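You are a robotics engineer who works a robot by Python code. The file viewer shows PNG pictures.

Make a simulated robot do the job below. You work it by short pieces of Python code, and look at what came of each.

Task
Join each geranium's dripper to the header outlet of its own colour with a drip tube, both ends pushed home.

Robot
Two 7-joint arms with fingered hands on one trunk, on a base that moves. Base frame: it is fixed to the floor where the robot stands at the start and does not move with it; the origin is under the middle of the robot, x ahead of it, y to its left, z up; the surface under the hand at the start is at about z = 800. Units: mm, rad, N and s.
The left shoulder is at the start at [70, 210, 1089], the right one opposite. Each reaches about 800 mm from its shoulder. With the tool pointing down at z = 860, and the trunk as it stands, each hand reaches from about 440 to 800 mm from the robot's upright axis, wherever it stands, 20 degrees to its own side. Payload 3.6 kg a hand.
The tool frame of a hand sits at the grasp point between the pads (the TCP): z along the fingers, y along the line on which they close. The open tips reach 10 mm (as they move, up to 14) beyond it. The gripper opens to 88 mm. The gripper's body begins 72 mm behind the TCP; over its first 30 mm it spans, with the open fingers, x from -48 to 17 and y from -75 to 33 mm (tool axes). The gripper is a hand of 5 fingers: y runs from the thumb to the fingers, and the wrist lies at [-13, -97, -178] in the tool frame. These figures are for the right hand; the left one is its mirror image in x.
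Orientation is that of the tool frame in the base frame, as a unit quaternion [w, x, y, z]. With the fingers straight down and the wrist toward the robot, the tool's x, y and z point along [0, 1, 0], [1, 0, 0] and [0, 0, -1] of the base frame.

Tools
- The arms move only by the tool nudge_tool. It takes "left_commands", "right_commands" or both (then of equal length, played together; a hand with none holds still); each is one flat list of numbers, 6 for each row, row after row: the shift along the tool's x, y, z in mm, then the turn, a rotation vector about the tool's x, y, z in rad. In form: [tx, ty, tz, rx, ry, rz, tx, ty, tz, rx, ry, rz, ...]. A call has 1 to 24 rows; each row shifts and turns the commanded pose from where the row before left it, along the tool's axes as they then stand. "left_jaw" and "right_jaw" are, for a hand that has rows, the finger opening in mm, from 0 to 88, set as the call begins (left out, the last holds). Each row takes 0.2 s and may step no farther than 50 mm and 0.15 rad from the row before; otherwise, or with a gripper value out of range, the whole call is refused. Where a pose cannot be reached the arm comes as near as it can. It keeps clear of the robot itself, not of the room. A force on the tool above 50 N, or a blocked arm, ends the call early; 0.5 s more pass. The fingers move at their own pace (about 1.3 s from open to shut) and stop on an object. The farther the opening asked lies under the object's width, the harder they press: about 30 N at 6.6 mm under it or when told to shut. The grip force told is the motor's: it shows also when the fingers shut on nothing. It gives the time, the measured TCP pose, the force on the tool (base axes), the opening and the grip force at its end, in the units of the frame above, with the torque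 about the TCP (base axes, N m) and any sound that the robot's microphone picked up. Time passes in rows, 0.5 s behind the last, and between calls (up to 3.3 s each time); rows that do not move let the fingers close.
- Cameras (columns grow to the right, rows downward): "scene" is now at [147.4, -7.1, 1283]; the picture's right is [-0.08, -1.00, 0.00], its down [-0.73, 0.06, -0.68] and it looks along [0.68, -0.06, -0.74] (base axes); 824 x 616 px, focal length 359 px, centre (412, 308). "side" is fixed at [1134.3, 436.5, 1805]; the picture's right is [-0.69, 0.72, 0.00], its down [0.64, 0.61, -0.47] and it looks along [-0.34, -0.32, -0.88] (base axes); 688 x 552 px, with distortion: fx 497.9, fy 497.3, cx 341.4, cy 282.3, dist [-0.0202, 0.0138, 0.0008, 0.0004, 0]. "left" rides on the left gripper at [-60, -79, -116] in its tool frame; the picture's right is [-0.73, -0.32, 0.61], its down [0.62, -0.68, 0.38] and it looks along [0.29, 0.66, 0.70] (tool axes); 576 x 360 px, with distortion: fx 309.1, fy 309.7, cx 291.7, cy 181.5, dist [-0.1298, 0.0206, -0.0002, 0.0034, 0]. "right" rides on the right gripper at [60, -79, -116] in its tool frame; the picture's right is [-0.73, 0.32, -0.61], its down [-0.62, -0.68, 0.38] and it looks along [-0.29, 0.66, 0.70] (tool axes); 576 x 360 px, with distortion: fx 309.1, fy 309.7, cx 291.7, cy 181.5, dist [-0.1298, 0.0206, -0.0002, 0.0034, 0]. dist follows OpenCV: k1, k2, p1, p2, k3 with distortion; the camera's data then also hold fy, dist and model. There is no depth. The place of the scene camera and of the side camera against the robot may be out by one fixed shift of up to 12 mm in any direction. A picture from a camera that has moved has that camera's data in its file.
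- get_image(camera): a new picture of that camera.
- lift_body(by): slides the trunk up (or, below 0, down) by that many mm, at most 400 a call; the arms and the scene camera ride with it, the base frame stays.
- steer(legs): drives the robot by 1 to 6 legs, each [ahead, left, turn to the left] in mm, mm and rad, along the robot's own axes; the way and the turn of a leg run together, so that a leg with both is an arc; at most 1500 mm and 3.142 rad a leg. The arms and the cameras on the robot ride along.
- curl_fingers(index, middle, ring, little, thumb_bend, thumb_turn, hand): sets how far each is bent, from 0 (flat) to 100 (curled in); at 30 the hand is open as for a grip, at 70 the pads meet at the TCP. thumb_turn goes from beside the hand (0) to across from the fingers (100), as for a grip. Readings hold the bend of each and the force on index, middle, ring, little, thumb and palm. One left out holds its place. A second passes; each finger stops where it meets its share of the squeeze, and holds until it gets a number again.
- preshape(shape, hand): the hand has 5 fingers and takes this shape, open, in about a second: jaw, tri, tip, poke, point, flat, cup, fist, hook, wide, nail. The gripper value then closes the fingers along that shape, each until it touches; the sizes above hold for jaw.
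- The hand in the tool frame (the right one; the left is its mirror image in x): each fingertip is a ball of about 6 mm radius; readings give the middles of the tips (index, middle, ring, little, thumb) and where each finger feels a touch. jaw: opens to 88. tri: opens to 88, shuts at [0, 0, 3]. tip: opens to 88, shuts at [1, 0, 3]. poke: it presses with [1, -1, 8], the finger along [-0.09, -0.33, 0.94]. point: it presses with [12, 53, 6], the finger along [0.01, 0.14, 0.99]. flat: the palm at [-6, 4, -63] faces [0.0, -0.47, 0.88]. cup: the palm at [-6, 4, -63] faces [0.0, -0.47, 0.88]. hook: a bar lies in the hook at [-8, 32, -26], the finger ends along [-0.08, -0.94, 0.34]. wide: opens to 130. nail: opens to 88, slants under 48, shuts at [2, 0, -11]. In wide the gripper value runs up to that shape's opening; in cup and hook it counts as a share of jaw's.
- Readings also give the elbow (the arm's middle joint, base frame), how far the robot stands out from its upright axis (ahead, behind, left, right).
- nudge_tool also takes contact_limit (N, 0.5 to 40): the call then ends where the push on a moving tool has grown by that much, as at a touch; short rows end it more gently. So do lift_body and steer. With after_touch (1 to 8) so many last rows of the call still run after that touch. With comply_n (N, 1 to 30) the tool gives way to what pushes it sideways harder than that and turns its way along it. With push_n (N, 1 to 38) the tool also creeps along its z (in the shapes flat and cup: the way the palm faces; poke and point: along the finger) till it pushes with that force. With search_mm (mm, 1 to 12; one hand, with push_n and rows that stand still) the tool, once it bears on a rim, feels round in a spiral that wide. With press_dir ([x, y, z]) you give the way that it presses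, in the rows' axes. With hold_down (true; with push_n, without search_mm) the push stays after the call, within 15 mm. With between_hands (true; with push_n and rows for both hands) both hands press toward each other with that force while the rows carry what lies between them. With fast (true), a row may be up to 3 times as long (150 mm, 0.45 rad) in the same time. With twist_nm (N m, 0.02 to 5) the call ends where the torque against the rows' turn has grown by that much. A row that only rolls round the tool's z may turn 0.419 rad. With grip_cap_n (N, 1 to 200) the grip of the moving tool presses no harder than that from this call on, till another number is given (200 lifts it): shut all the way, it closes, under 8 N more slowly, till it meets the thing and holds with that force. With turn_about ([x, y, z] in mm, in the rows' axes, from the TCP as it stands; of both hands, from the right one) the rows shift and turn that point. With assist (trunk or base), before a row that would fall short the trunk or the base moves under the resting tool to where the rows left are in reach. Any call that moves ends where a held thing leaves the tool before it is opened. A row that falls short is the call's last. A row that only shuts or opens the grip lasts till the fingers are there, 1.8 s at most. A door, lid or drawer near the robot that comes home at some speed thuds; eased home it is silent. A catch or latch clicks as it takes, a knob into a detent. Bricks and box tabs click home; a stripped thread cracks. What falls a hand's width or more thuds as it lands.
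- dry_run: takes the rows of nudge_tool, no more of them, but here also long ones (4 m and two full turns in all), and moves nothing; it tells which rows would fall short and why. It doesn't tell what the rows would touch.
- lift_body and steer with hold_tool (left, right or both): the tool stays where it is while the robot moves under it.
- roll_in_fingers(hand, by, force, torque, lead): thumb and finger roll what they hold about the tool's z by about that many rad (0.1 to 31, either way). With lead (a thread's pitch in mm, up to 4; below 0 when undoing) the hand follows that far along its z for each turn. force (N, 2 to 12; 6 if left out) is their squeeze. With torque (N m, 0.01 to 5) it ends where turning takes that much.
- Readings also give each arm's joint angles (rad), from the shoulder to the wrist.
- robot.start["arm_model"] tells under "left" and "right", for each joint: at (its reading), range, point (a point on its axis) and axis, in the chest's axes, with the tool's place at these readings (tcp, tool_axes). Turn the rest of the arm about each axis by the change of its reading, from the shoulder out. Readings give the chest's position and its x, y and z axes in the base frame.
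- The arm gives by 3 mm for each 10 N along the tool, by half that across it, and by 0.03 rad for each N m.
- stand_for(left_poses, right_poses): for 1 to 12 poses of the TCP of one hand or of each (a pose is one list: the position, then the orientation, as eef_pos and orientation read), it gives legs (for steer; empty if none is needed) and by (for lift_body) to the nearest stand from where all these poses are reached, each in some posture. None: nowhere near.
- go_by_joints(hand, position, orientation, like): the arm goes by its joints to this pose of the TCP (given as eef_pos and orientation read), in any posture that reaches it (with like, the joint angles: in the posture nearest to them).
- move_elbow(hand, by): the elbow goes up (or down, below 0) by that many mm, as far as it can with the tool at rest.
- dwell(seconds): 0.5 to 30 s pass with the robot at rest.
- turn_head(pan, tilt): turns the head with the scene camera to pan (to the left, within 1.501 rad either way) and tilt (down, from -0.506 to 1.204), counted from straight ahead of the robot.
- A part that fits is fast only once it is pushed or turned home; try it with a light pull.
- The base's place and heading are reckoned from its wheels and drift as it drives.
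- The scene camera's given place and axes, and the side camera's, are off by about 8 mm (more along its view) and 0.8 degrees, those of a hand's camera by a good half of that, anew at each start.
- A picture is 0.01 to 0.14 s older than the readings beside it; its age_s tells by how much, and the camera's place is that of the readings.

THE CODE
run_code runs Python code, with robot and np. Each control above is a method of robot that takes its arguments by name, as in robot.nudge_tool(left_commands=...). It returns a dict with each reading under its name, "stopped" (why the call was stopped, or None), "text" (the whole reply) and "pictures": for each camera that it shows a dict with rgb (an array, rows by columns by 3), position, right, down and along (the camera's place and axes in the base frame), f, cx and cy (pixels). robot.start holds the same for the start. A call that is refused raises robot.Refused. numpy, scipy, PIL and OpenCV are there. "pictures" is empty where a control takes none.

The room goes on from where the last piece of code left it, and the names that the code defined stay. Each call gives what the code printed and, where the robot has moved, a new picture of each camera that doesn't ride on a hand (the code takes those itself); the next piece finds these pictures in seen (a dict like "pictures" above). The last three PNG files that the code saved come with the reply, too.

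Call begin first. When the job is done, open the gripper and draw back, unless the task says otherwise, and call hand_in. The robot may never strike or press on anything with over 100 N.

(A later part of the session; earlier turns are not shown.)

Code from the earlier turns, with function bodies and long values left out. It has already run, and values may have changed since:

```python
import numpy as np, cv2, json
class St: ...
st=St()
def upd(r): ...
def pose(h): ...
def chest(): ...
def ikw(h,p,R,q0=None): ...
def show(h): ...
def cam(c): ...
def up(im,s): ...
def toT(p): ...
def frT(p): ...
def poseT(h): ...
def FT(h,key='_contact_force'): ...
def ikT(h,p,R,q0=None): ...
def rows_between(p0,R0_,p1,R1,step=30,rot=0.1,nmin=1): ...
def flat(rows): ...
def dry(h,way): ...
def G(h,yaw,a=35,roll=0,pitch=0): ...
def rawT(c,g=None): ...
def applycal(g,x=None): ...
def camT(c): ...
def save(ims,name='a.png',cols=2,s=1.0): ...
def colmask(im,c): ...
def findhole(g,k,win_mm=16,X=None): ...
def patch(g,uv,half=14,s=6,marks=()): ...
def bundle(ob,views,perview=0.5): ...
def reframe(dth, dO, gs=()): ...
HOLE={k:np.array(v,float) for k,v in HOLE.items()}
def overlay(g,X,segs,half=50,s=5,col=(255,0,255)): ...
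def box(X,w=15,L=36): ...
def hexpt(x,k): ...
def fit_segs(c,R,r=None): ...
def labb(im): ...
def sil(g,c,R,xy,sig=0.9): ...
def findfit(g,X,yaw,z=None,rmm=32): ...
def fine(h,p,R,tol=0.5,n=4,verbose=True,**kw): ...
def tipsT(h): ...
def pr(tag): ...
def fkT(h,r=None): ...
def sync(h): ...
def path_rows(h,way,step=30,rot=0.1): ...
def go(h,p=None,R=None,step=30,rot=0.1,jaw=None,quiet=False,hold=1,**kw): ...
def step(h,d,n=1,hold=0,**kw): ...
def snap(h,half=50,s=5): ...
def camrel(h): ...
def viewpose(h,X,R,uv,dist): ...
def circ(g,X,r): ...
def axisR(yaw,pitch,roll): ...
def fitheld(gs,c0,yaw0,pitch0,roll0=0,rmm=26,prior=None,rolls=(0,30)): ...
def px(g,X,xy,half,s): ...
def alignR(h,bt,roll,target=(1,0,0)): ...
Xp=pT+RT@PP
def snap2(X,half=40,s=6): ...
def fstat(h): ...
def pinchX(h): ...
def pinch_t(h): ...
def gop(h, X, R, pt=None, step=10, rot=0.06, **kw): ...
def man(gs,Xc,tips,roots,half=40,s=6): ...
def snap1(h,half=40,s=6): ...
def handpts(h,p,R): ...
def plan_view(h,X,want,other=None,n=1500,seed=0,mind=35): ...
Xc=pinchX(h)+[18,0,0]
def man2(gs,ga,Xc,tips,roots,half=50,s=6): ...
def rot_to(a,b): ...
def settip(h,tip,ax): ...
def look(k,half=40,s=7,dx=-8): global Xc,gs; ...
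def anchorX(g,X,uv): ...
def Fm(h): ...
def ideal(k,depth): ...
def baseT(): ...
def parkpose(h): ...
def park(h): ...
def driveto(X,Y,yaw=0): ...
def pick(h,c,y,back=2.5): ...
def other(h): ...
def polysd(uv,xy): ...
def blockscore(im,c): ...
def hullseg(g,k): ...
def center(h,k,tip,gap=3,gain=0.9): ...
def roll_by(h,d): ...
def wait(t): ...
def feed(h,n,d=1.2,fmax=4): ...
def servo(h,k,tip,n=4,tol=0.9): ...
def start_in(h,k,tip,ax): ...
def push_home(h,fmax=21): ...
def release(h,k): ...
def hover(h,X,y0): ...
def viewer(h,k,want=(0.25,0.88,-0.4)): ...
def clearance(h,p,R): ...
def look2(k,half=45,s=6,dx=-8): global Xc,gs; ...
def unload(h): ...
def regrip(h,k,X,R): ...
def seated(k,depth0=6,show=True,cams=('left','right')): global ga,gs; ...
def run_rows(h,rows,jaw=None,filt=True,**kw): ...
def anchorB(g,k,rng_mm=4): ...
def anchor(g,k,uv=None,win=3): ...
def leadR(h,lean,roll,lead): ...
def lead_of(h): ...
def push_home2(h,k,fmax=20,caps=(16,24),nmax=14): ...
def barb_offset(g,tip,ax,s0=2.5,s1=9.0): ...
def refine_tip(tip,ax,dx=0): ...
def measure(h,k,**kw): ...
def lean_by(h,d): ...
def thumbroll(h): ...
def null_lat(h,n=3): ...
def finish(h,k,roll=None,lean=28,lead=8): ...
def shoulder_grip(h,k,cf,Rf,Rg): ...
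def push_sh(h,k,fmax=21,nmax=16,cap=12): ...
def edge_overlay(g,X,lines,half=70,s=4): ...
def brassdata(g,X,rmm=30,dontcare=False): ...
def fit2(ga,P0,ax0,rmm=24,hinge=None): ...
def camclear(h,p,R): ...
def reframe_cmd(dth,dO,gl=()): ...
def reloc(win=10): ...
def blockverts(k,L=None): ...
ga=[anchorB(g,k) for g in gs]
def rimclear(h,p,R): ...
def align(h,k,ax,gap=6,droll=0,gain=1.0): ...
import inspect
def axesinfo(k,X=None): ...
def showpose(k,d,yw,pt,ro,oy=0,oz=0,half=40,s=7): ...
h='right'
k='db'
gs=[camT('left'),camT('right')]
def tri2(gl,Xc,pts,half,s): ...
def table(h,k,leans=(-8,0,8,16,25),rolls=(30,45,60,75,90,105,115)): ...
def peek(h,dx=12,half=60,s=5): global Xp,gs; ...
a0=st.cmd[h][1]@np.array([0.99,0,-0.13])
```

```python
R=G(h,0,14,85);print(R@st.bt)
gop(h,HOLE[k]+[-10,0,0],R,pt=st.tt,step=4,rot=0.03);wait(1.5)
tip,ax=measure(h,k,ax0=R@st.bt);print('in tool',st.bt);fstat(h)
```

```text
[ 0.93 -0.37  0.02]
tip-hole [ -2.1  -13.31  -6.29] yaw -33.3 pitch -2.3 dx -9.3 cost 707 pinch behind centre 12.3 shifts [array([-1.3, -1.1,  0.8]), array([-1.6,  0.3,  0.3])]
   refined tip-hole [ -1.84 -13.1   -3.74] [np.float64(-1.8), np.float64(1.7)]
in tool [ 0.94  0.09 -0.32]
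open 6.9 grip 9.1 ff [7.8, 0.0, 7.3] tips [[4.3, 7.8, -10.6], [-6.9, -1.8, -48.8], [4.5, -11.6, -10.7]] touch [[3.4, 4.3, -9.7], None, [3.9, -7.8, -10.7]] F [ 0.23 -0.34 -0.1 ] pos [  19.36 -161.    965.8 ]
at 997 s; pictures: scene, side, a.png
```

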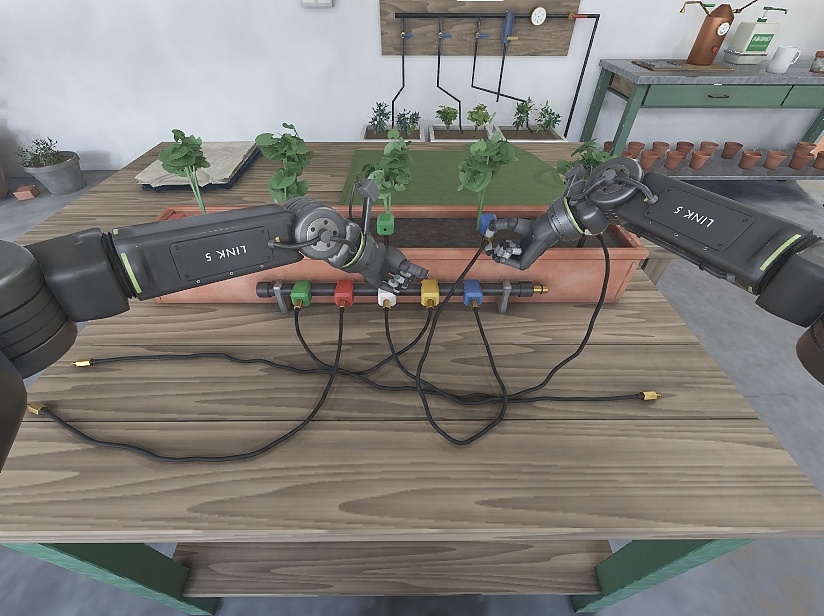

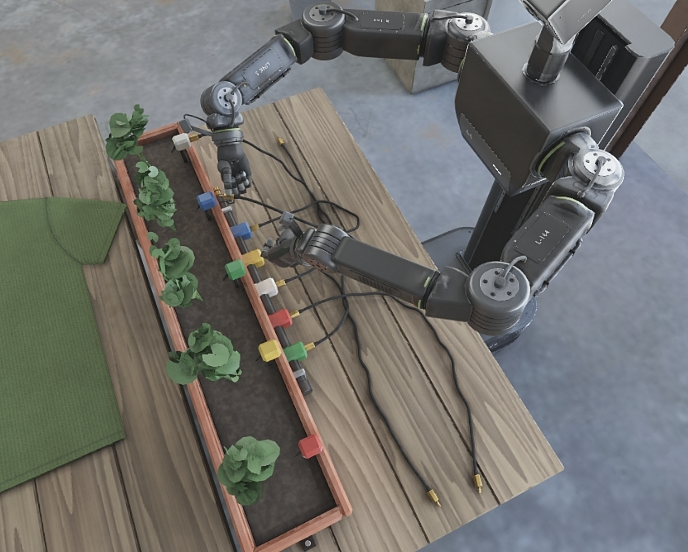

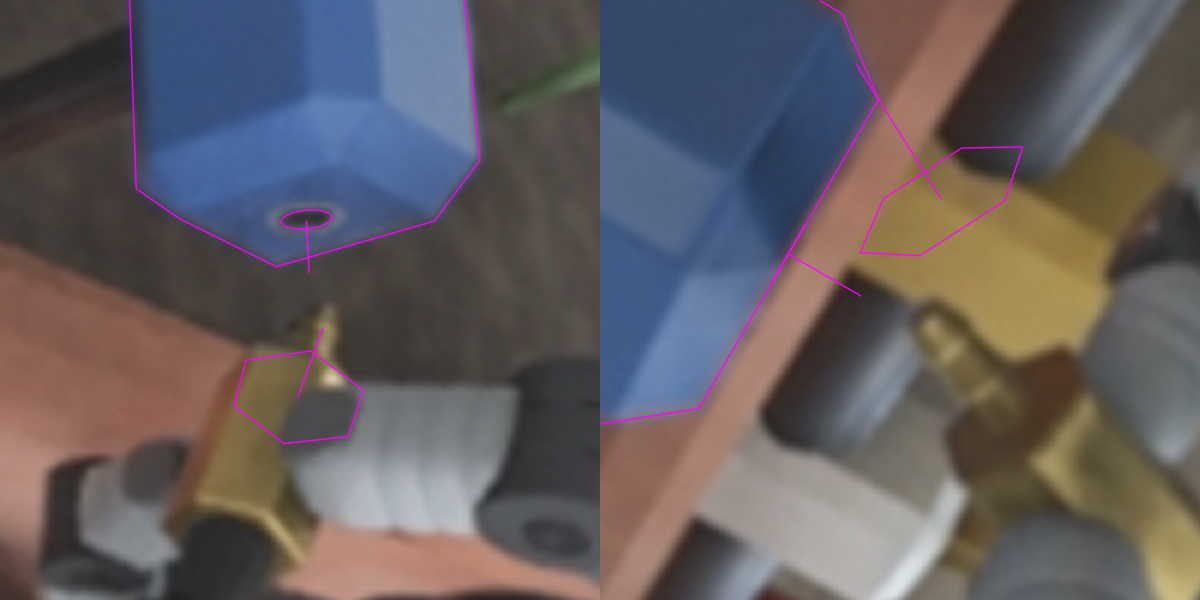

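```python
Pt,e1=tri2(ga,Xc,[(327,312),(325,318)],50,6);print(Pt-HOLE[k],e1,Pt-pinchX(h))
Pf,e2=tri2(ga,Xc,[(285,400),(420,420)],50,6);print(Pf-HOLE[k],e2,Pt-Pf)
def look3(k,dx=-8,half=40,s=7):
    global gs,ga,Xc
    Xc=HOLE[k]+[dx,0,0];gs=[camT('left'),camT('right')];ga=[anchor(g,k) for g in gs]
    save([overlay(g,Xc,ideal(k,0)[1:]+[np.array([HOLE[k],HOLE[k]+[-35,0,0]])],half,s) for g in ga],'a.png')
e=HOLE[k]+[-3,0.8,0]-Pt;print(e)
step(h,e,n=3,hold=3);look3(k)
```

```text
[-10.37  -1.97   0.69] [0.3, 0.3] [18.74 -9.76  2.36]
[-20.97   4.04  -0.79] [0.1, 0.1] [10.6  -6.    1.48]
[ 7.37  2.77 -0.69]
at 1002 s; pictures: scene, side, a.png
```

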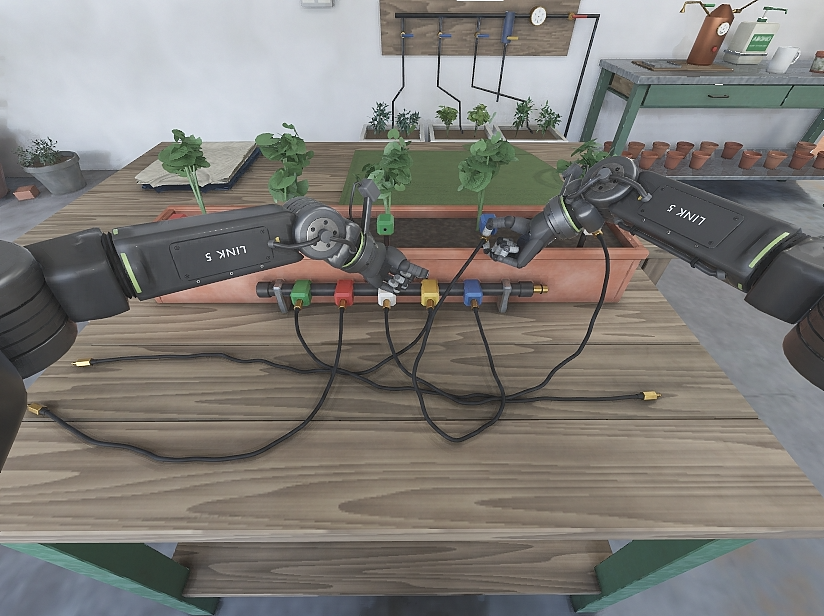

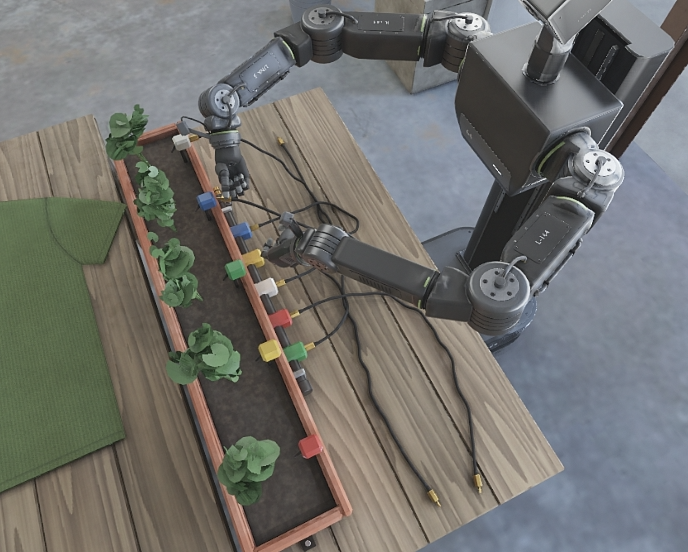

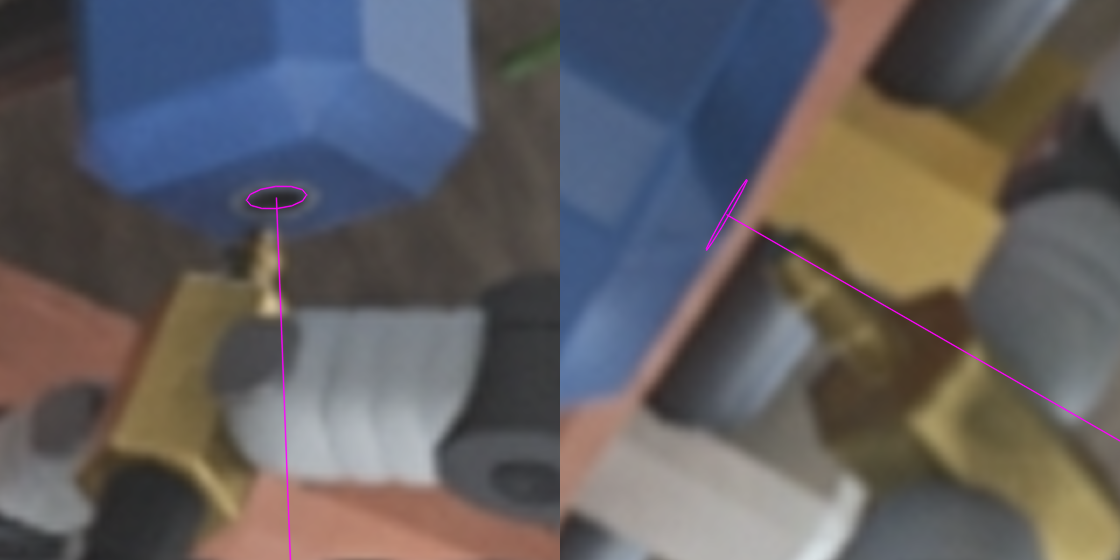

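```python
Pt,e1=tri2(ga,Xc,[(264,234),(222,240)],40,7);print(Pt-HOLE[k],e1,Pt-pinchX(h))
e=HOLE[k]+[-1.0,0.5,0]-Pt;step(h,e,n=2,hold=3);print(Fm(h))
for i in range(5):
    step(h,[1.0,-0.35,0],hold=3,filt=False);F=Fm(h);print(pinchX(h)-HOLE[k],F)
    if F[0]<-1.6:break
look3(k)
```

```text
[-3.66  0.63 -0.96] [0.2, 0.2] [ 18.25 -10.68   0.13]
[ 0.19 -0.06  0.1 ]
[-18.51  12.52  -1.26] [-0.1   0.07 -0.06]
[-17.3   11.58  -1.91] [-1.55  0.45  0.26]
[-16.95  11.27  -1.31] [-2.9   0.98 -0.55]
at 1007 s; pictures: scene, side, a.png
```

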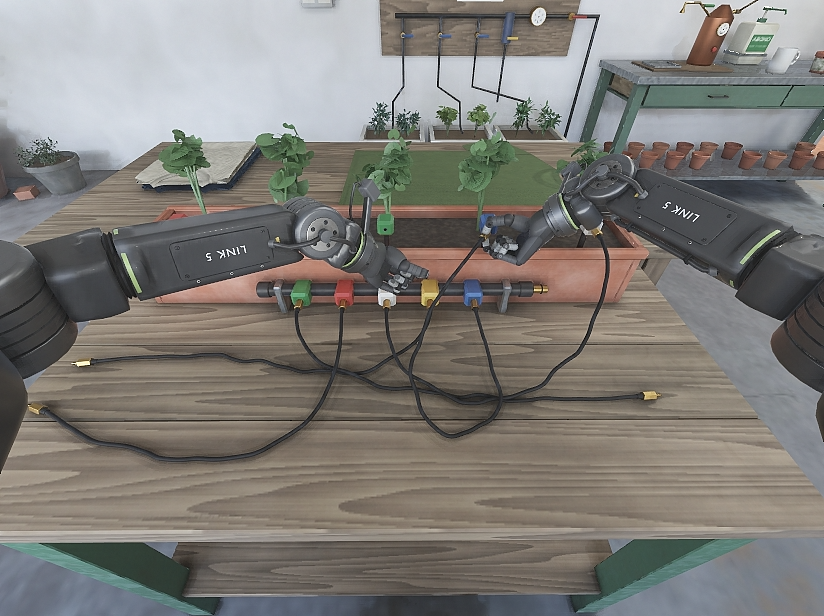

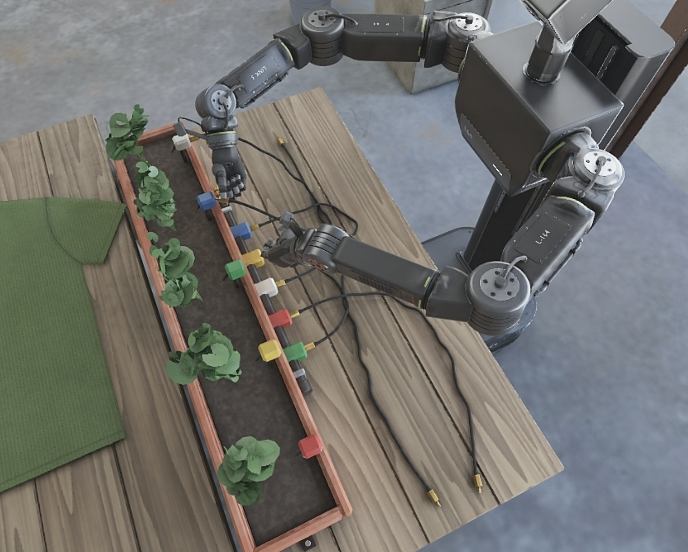

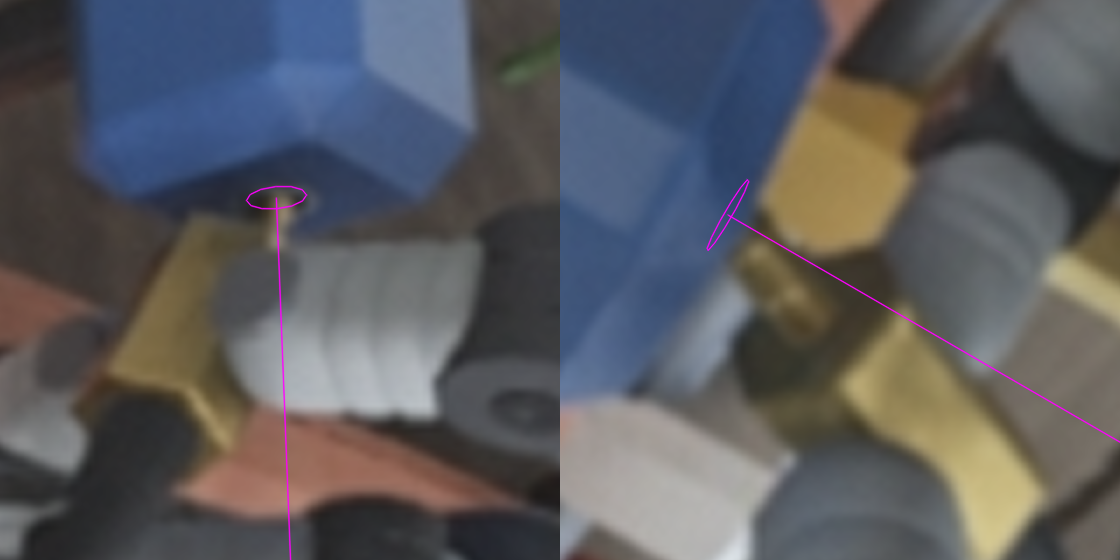

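```python
def swing(h,k,target=(0,-0.5),fr=2.2,nmax=14,ds=1.4):
    out=[]
    for i in range(nmax):
        P=pinchX(h)-HOLE[k];u=np.array([1.5,0,0])-P;u/=np.linalg.norm(u);F=Fm(h)
        e=np.r_[0,np.array(target)-P[1:]]
        if np.linalg.norm(e)<0.8:break
        t=e-u*(e@u);t*=min(ds,np.linalg.norm(e))/np.linalg.norm(t)
        d=t+u*np.clip((fr+F@u)*0.45,-0.8,0.8)
        step(h,d,hold=2,filt=False);F=Fm(h);out.append('%s F%s'%((pinchX(h)-HOLE[k]).round(1).tolist(),F.round(1).tolist()))
        if np.linalg.norm(F)>6:break
    print('\n'.join(out))
swing(h,k,nmax=5);look3(k);fstat(h)
```

```text
[-17.5, 8.5, -1.4] F[-2.1, 1.4, -0.7]
[-18.4, 7.7, -1.8] F[-0.6, 1.0, -0.6]
[-19.5, 5.5, -2.6] F[-1.9, 2.2, -0.8]
[-18.4, 4.4, -1.2] F[-2.0, 2.0, -0.3]
[-18.7, 2.9, -0.3] F[-1.3, 1.7, 0.1]
open 6.3 grip 8.7 ff [7.9, 0.0, 7.6] tips [[3.0, 8.0, -10.0], [-6.9, -1.8, -48.8], [3.1, -11.5, -10.9]] touch [[2.0, 3.7, -9.8], None, [2.7, -7.4, -10.0]] F [-1.49  1.81 -0.3 ] pos [  31.04 -166.41  967.3 ]
at 1012 s; pictures: scene, side, a.png
```

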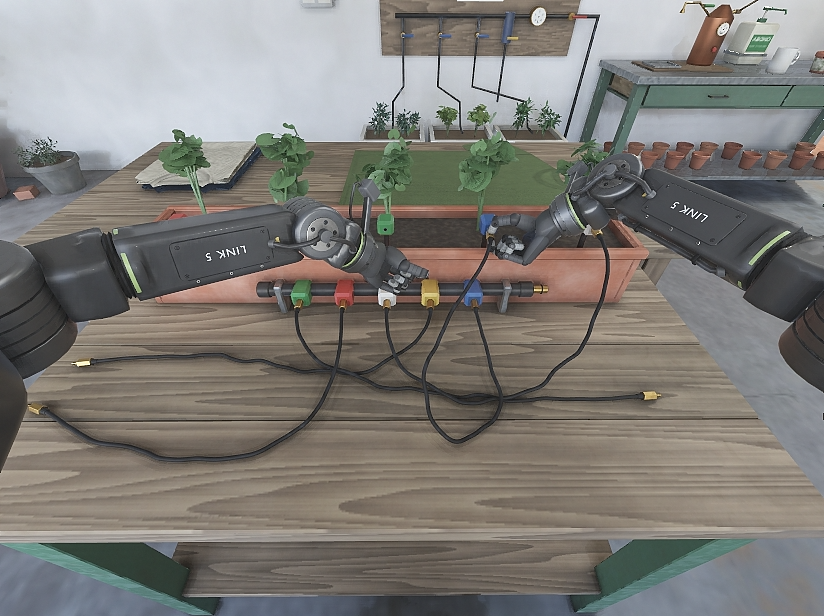

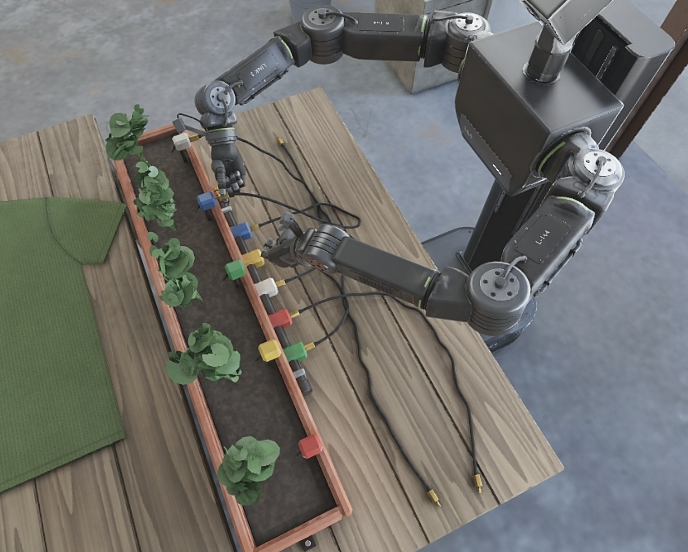

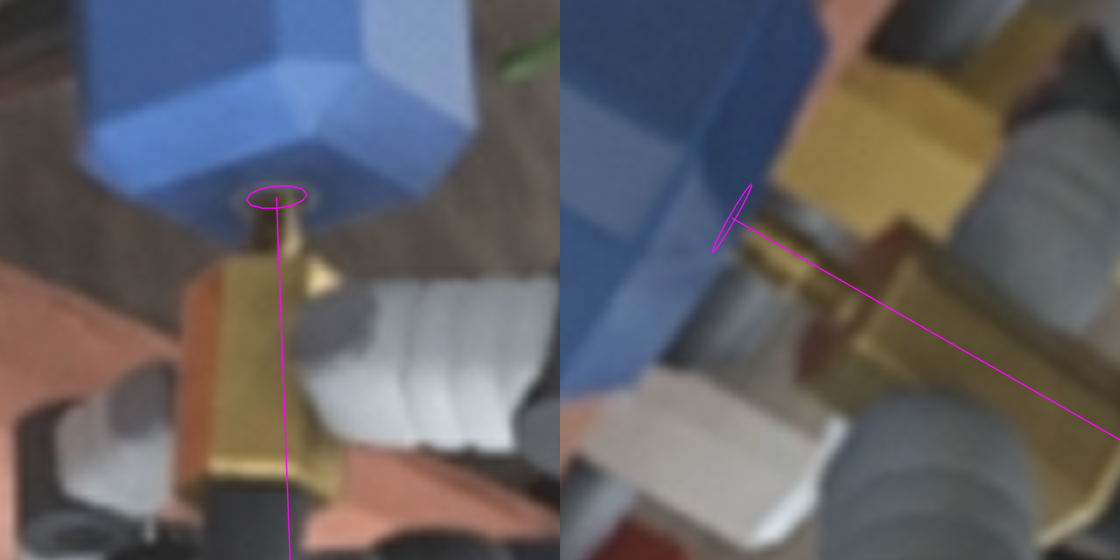

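```python
swing(h,k,target=(-0.3,-0.3),nmax=3,fr=2.8)
st.x0=st.cmd[h][0][0]-3
feed(h,3,1.0,4.5);print(pinchX(h)-HOLE[k],lead_of(h))
look3(k);axesinfo(k)
```

```text
[-18.7, 2.4, -0.1] F[-1.7, 2.5, -0.6]
[-17.8, 1.5, -0.5] F[-1.4, 2.0, -0.1]
[-18.0, 0.6, 0.3] F[-2.0, 1.5, -1.3]
4.0/2.9 F[-1.6, 1.9, -1.3] | 5.0/4.5 F[-2.8, 1.3, -1.1] | 6.0/4.0 F[-3.6, 1.3, -1.3]
[-18.01  -3.09   0.44] -0.6881633939363745
left pos [-73. 177. 103.] [('X', [-0.06, -1.54]), ('Y', [-0.91, -0.42]), ('Z', [1.52, -0.37])]
right pos [  29. -109.   90.] [('X', [-1.84, -1.05]), ('Y', [-0.96, 1.04]), ('Z', [-0.57, 1.6])]
at 1018 s; pictures: scene, side, a.png
```

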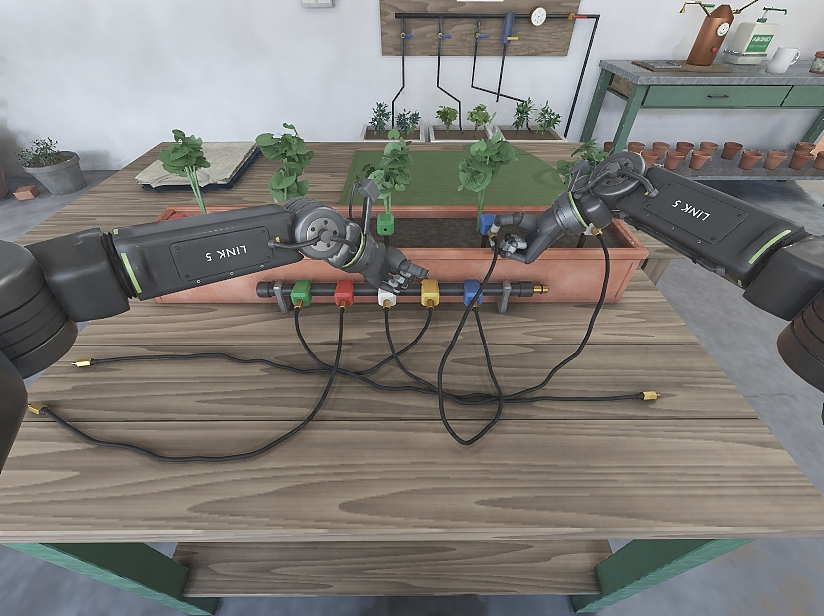

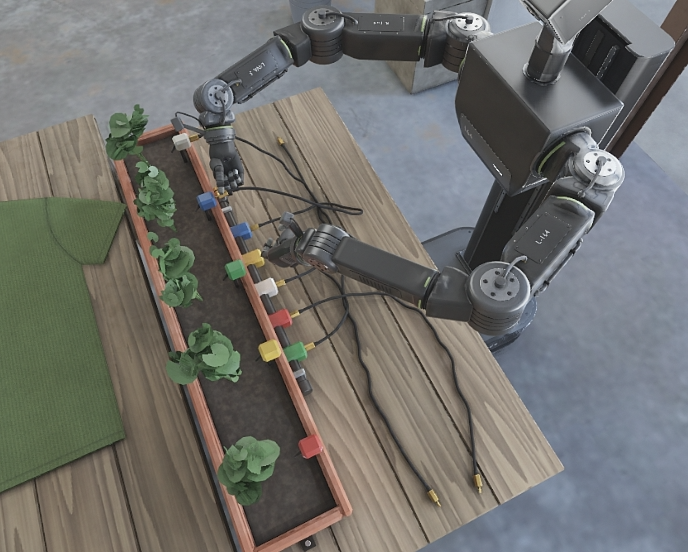

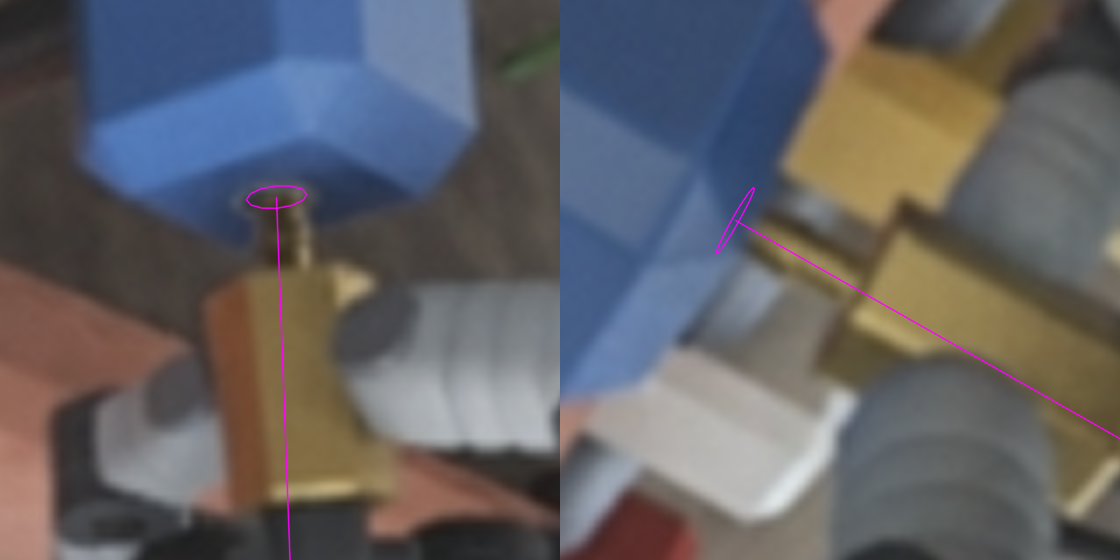

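```python
step(h,[0,2.0,-0.5],hold=3,filt=False,jaw=0,grip_cap_n=14);print(pinchX(h)-HOLE[k],Fm(h))
feed(h,4,1.1,6.5);print(pinchX(h)-HOLE[k],lead_of(h));fstat(h)
look3(k)
```

```text
[-18.66   1.64   1.15] [-1.    1.18 -2.05]
7.1/5.6 F[-3.4, 0.2, -0.9] | 8.2/5.9 F[-4.6, 1.1, -2.5] | 9.3/7.5 F[-6.0, 0.9, -1.8] | 10.4/8.6 F[-7.2, 1.2, -1.4]
[-13.88   0.    -0.04] -1.2332011045094973
open 5.8 grip 14.0 ff [14.2, 0.1, 11.8] tips [[3.0, 7.8, -10.7], [-6.9, -1.8, -48.8], [1.7, -10.9, -10.7]] touch [[4.2, 5.1, -10.5], None, [2.4, -6.9, -10.9]] F [-7.16  0.75 -1.  ] pos [  36.6  -169.21  967.8 ]
at 1022 s; pictures: scene, side, a.png
```

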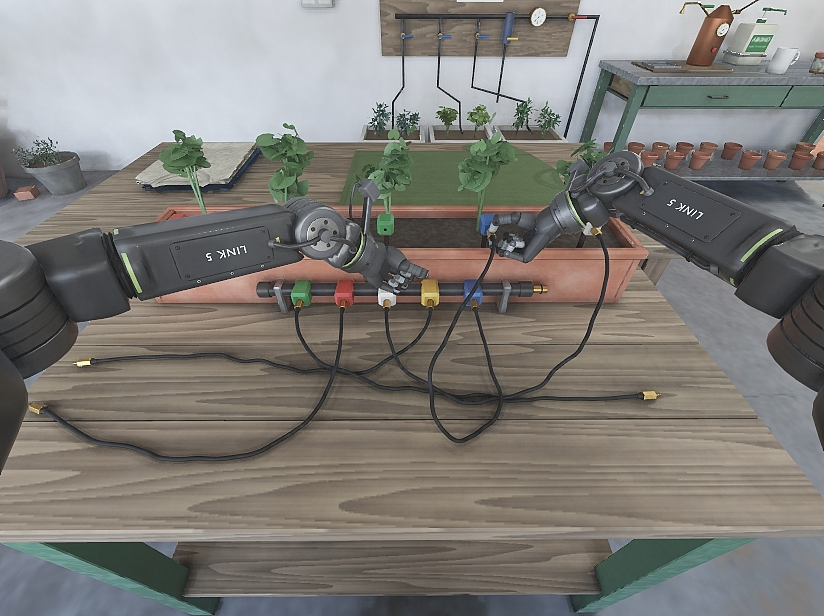

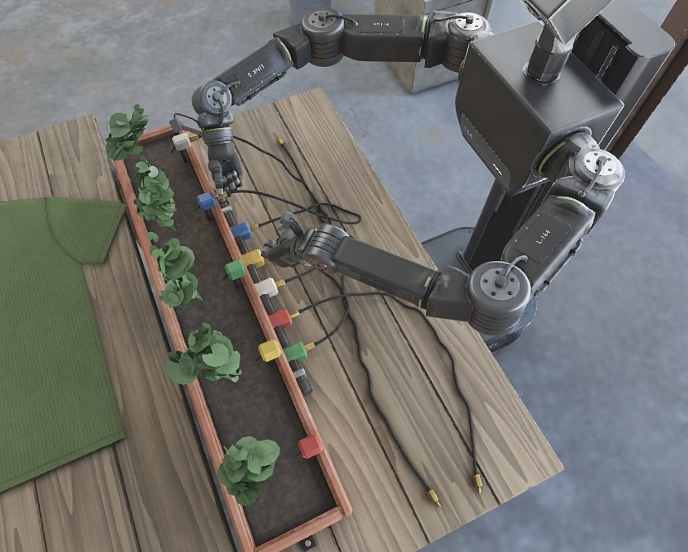

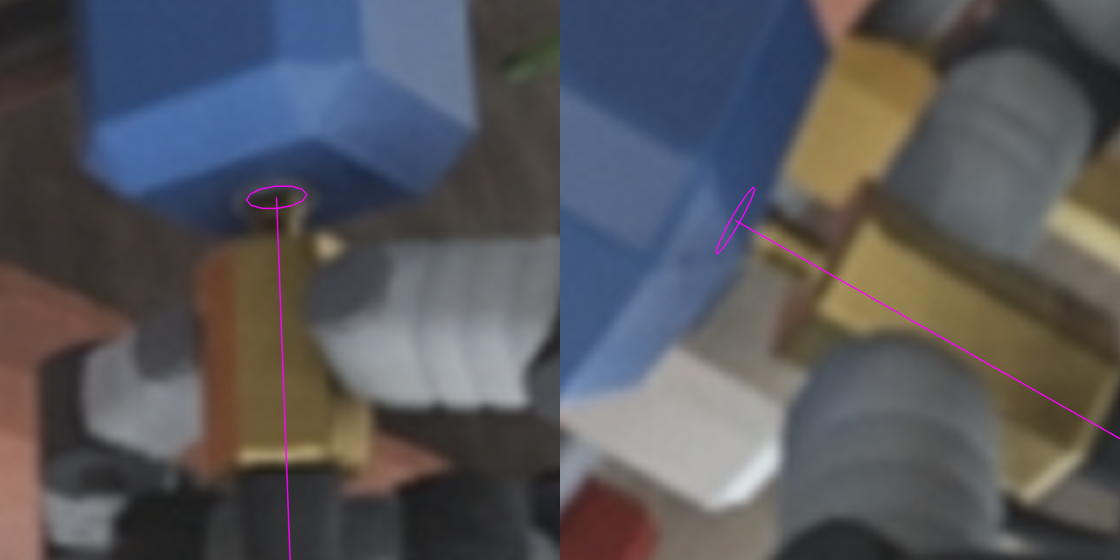

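```python
step(h,[0,0,0],hold=2,filt=False,jaw=0,grip_cap_n=18)
feed(h,4,1.1,10);print(pinchX(h)-HOLE[k],lead_of(h));fstat(h)
unload(h)
look3(k)
```

```text
11.5/8.8 F[-8.2, 1.5, -1.6] | 12.6/9.3 F[-8.8, 1.0, -0.6] | 13.7/9.6 F[-10.5, 0.9, -1.6]
[-12.85  -0.41  -1.83] -1.904587815691528
open 5.8 grip 18.5 ff [17.9, 0.1, 15.5] tips [[3.5, 8.6, -11.3], [-6.9, -1.8, -48.8], [1.8, -10.9, -12.6]] touch [[4.0, 5.4, -10.6], None, [2.8, -6.4, -9.7]] F [-11.05   0.64  -1.1 ] pos [  37.66 -168.31  966.3 ]
unloaded [0.61 1.62 0.2 ] [  36.54 -179.07  970.9 ]
at 1029 s; pictures: scene, side, a.png
```

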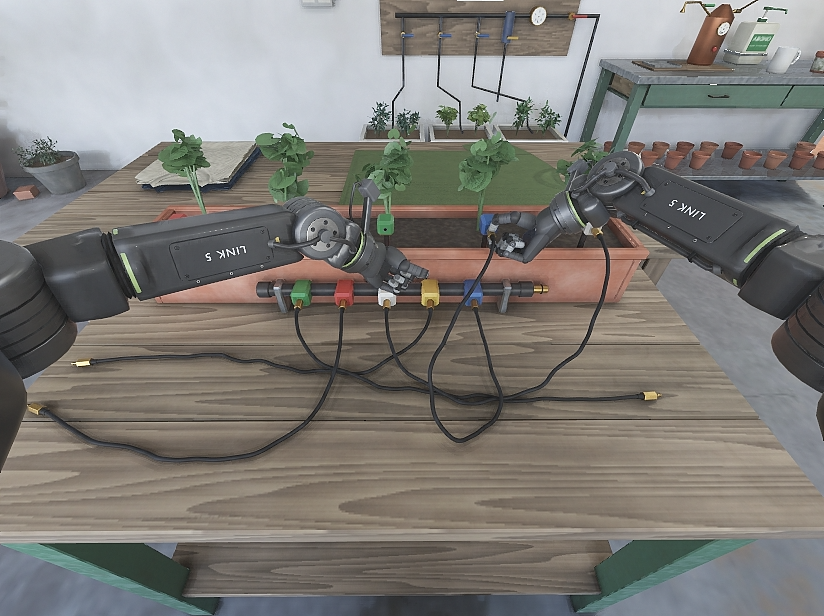

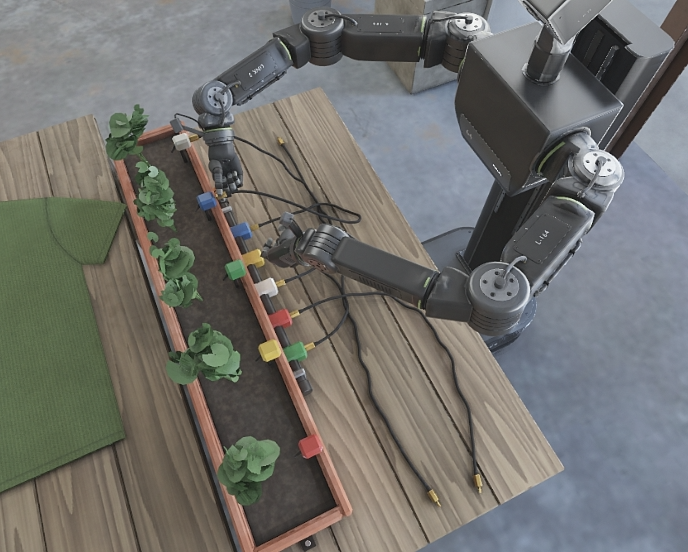

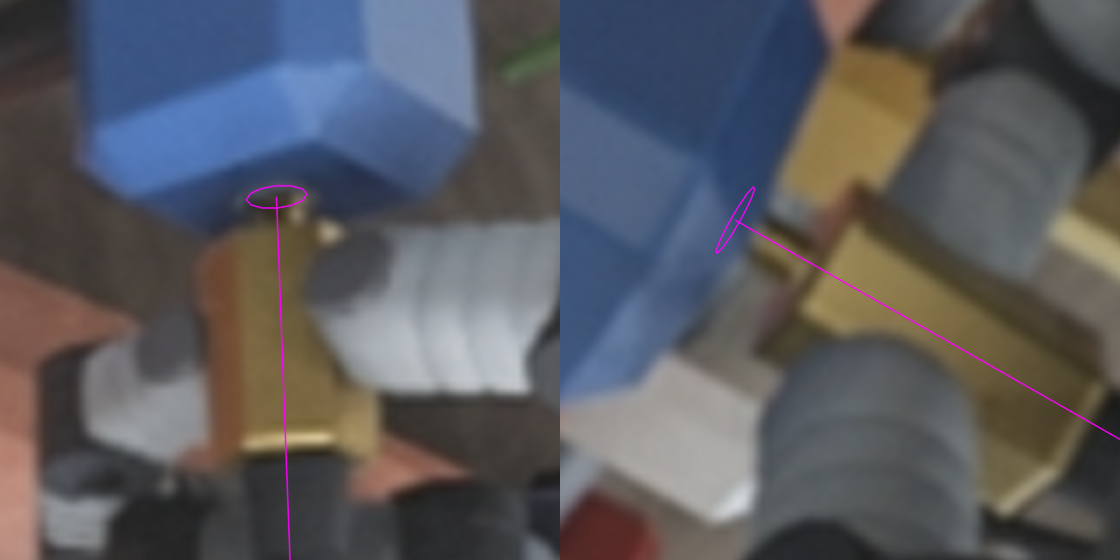

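```python
step(h,[2.0,0,0],hold=3,filt=False,jaw=0,grip_cap_n=9);print(Fm(h))
R=G(h,0,24,72);print(rimclear(h,HOLE[k]+[-7.5,0,0]-R@pinch_t(h),R))
gop(h,None,R,rot=0.025,filt=False);step(h,[0,0,0],hold=2,filt=False);fstat(h);print(pinchX(h)-HOLE[k],lead_of(h),Fm(h))
look3(k)
```

```text
[-4.29  1.64 -1.69]
7.05605375991593
open 5.4 grip 8.8 ff [9.0, 0.1, 10.2] tips [[2.5, 8.2, -10.7], [-6.9, -1.8, -48.8], [2.8, -11.8, -10.9]] touch [[2.1, 3.5, -8.2], None, [2.8, -7.8, -10.5]] F [-4.95  2.28 -0.3 ] pos [  39.61 -169.63  965.9 ]
[-12.58   0.52   0.69] 0.099453381365322 [-4.26  1.93  0.58]
at 1033 s; pictures: scene, side, a.png
```

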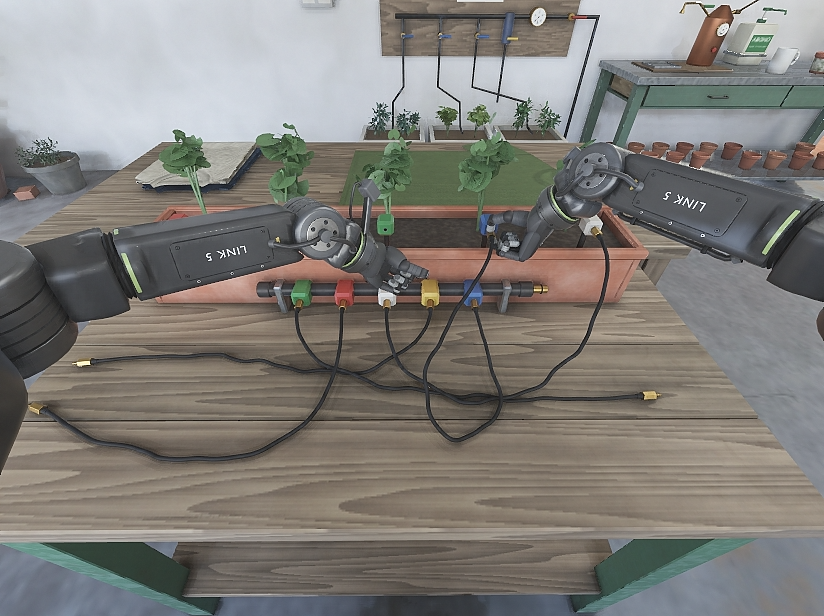

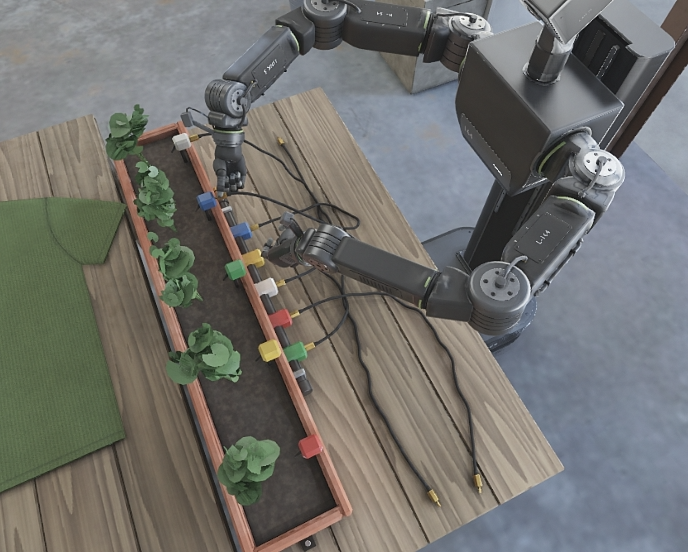

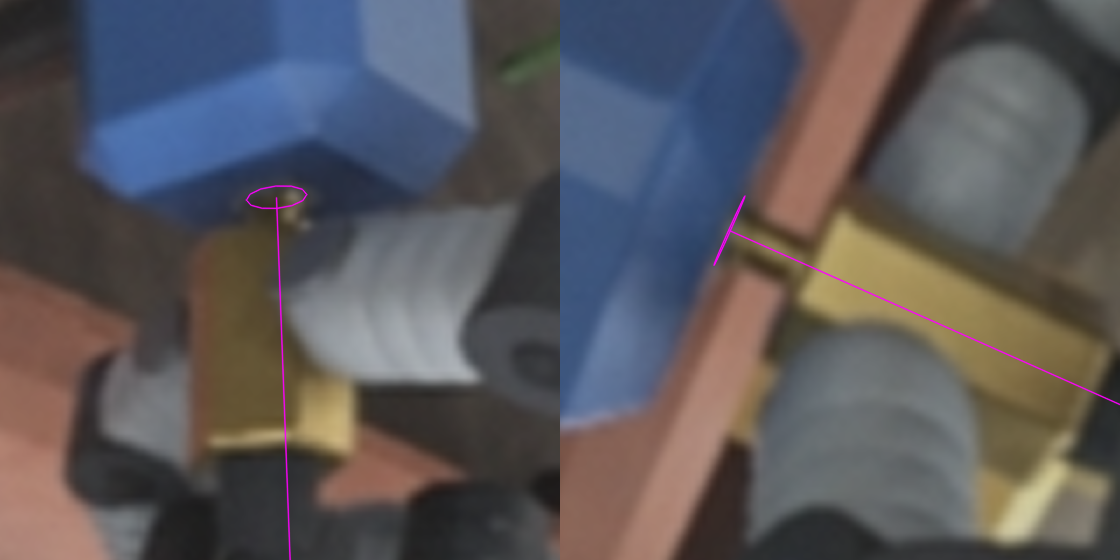

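```python
step(h,[0,-0.5,0.2],hold=3,filt=False,jaw=0,grip_cap_n=18)
s=feed(h,4,1.1,9)
step(h,[0,0,0],hold=2,filt=False,jaw=0,grip_cap_n=24)
if not s: s=feed(h,7,1.1,17)
print(s,pinchX(h)-HOLE[k],lead_of(h));fstat(h)
look3(k)
```

```text
12.2/11.8 F[-7.3, 2.1, -1.5] | 13.3/11.9 F[-8.9, 2.6, -0.6] | 14.4/12.4 F[-9.5, 1.7, 0.6]
15.5/13.8 F[-11.9, 3.1, -1.3] | 16.6/14.2 F[-12.7, 2.8, 0.6] | 17.7/14.9 F[-15.8, 3.3, -1.3] | 18.8/16.8 F[-15.0, 3.4, -0.5] | 19.9/17.0 F[-13.5, 3.1, 1.1] | 21.0/17.3 F[-15.5, 2.9, 1.1] | 22.1/17.6 F[-17.6, 2.9, -0.6]
False [-9.21  0.01 -0.46] -5.04650336935854
open 5.2 grip 24.0 ff [22.9, 0.1, 23.0] tips [[2.5, 8.2, -10.7], [-6.9, -1.8, -48.8], [-2.3, -10.2, -12.3]] touch [[3.1, 5.2, -9.4], None, [0.6, -5.5, -10.4]] F [-16.66   3.    -1.5 ] pos [  45.57 -170.28  965.6 ]
at 1044 s; pictures: scene, side, a.png
```

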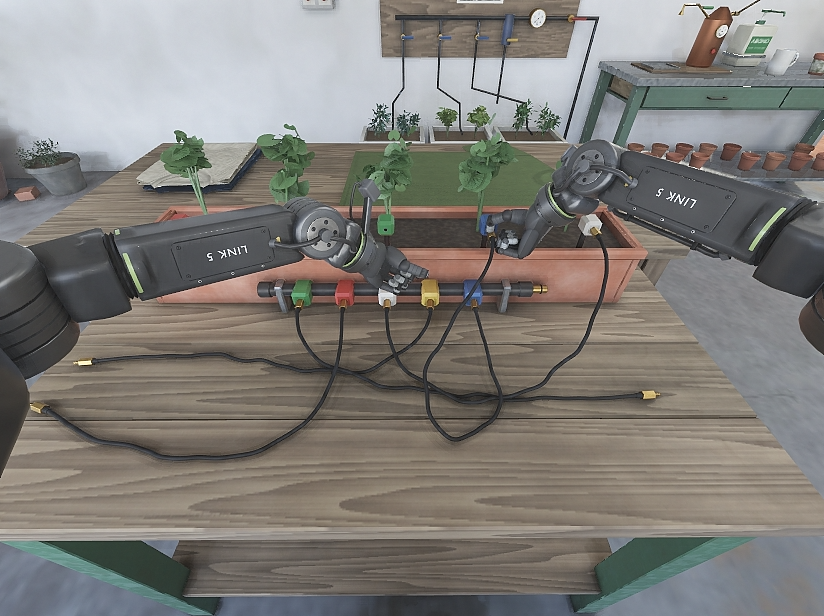

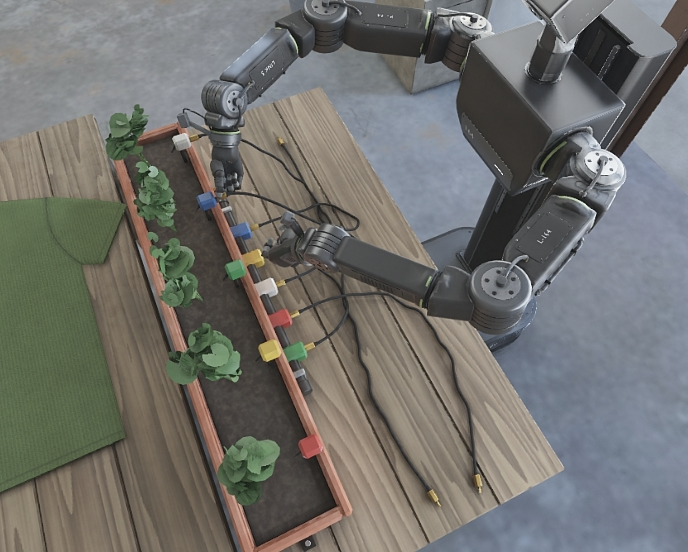

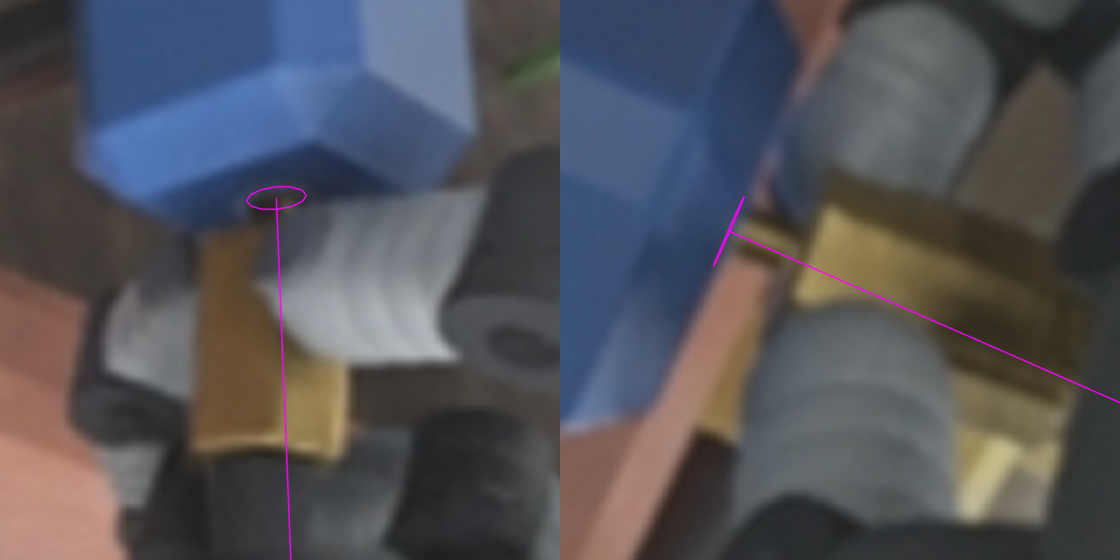

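```python
unload(h);null_lat(h)
step(h,[0,0,0],n=4,jaw=24,filt=False)
look3(k);print(Fm(h))
```

```text
unloaded [ 0.2   4.02 -0.45] [  40.04 -178.72  969.6 ]
lat [ 2.36  0.53 -0.06]
[ 0.16 -0.27  0.04]
at 1054 s; pictures: scene, side, a.png
```

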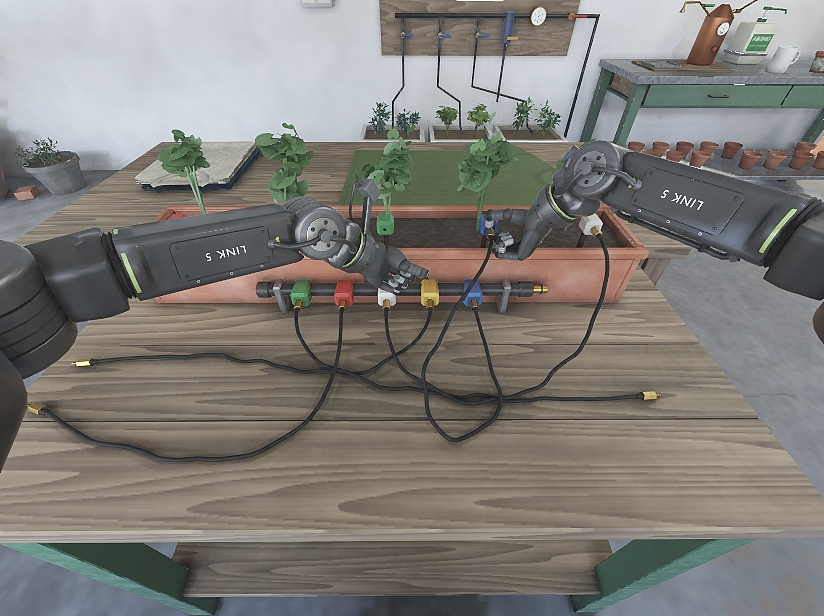

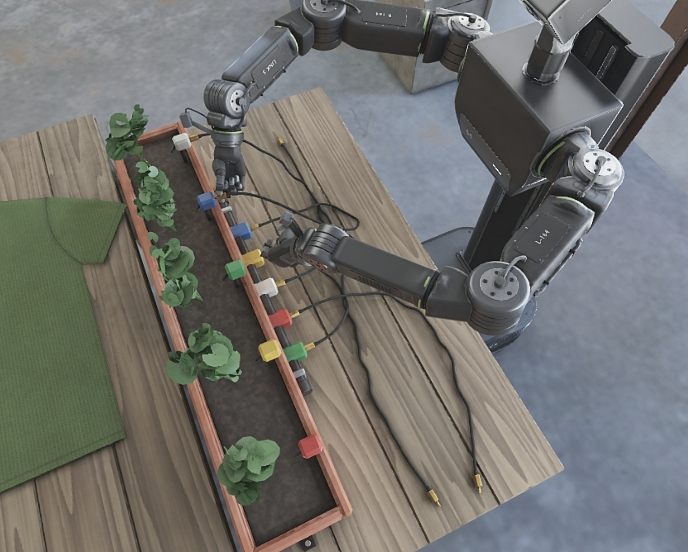

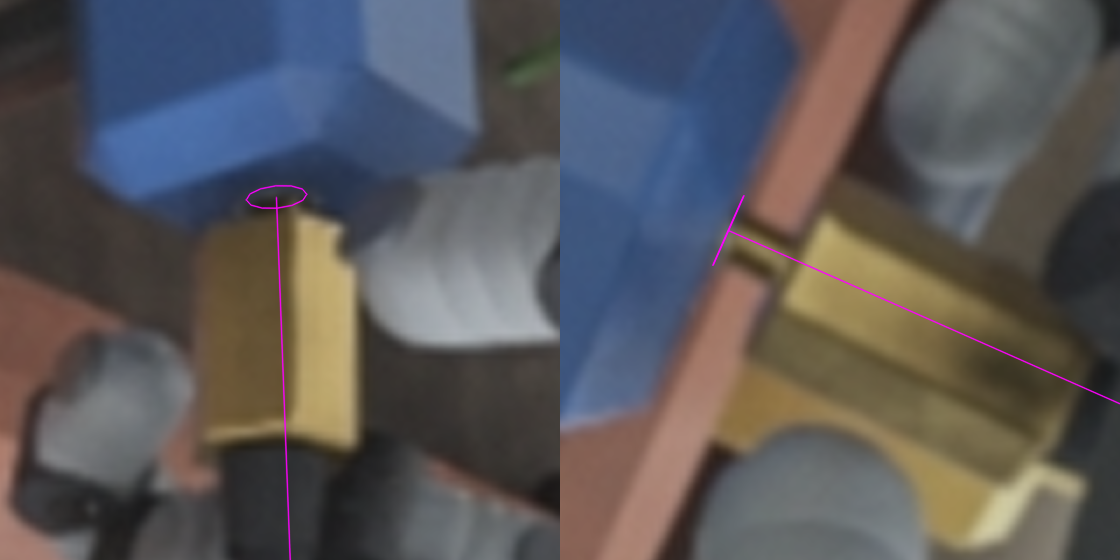

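```python
Rg=leadR(h,25,72,5)
gop(h,HOLE[k]+[-31,0,0]-2*Rg[:,2],Rg,step=2,rot=0.03,contact_limit=3)
xs,(cf,Rf)=seated(k,7.5)
```

```text
depth 6.9 yaw -4.2 pitch -1.1 roll 32 off [-0.   -0.01] cost 197
at 1057 s; pictures: scene, side, a.png
```

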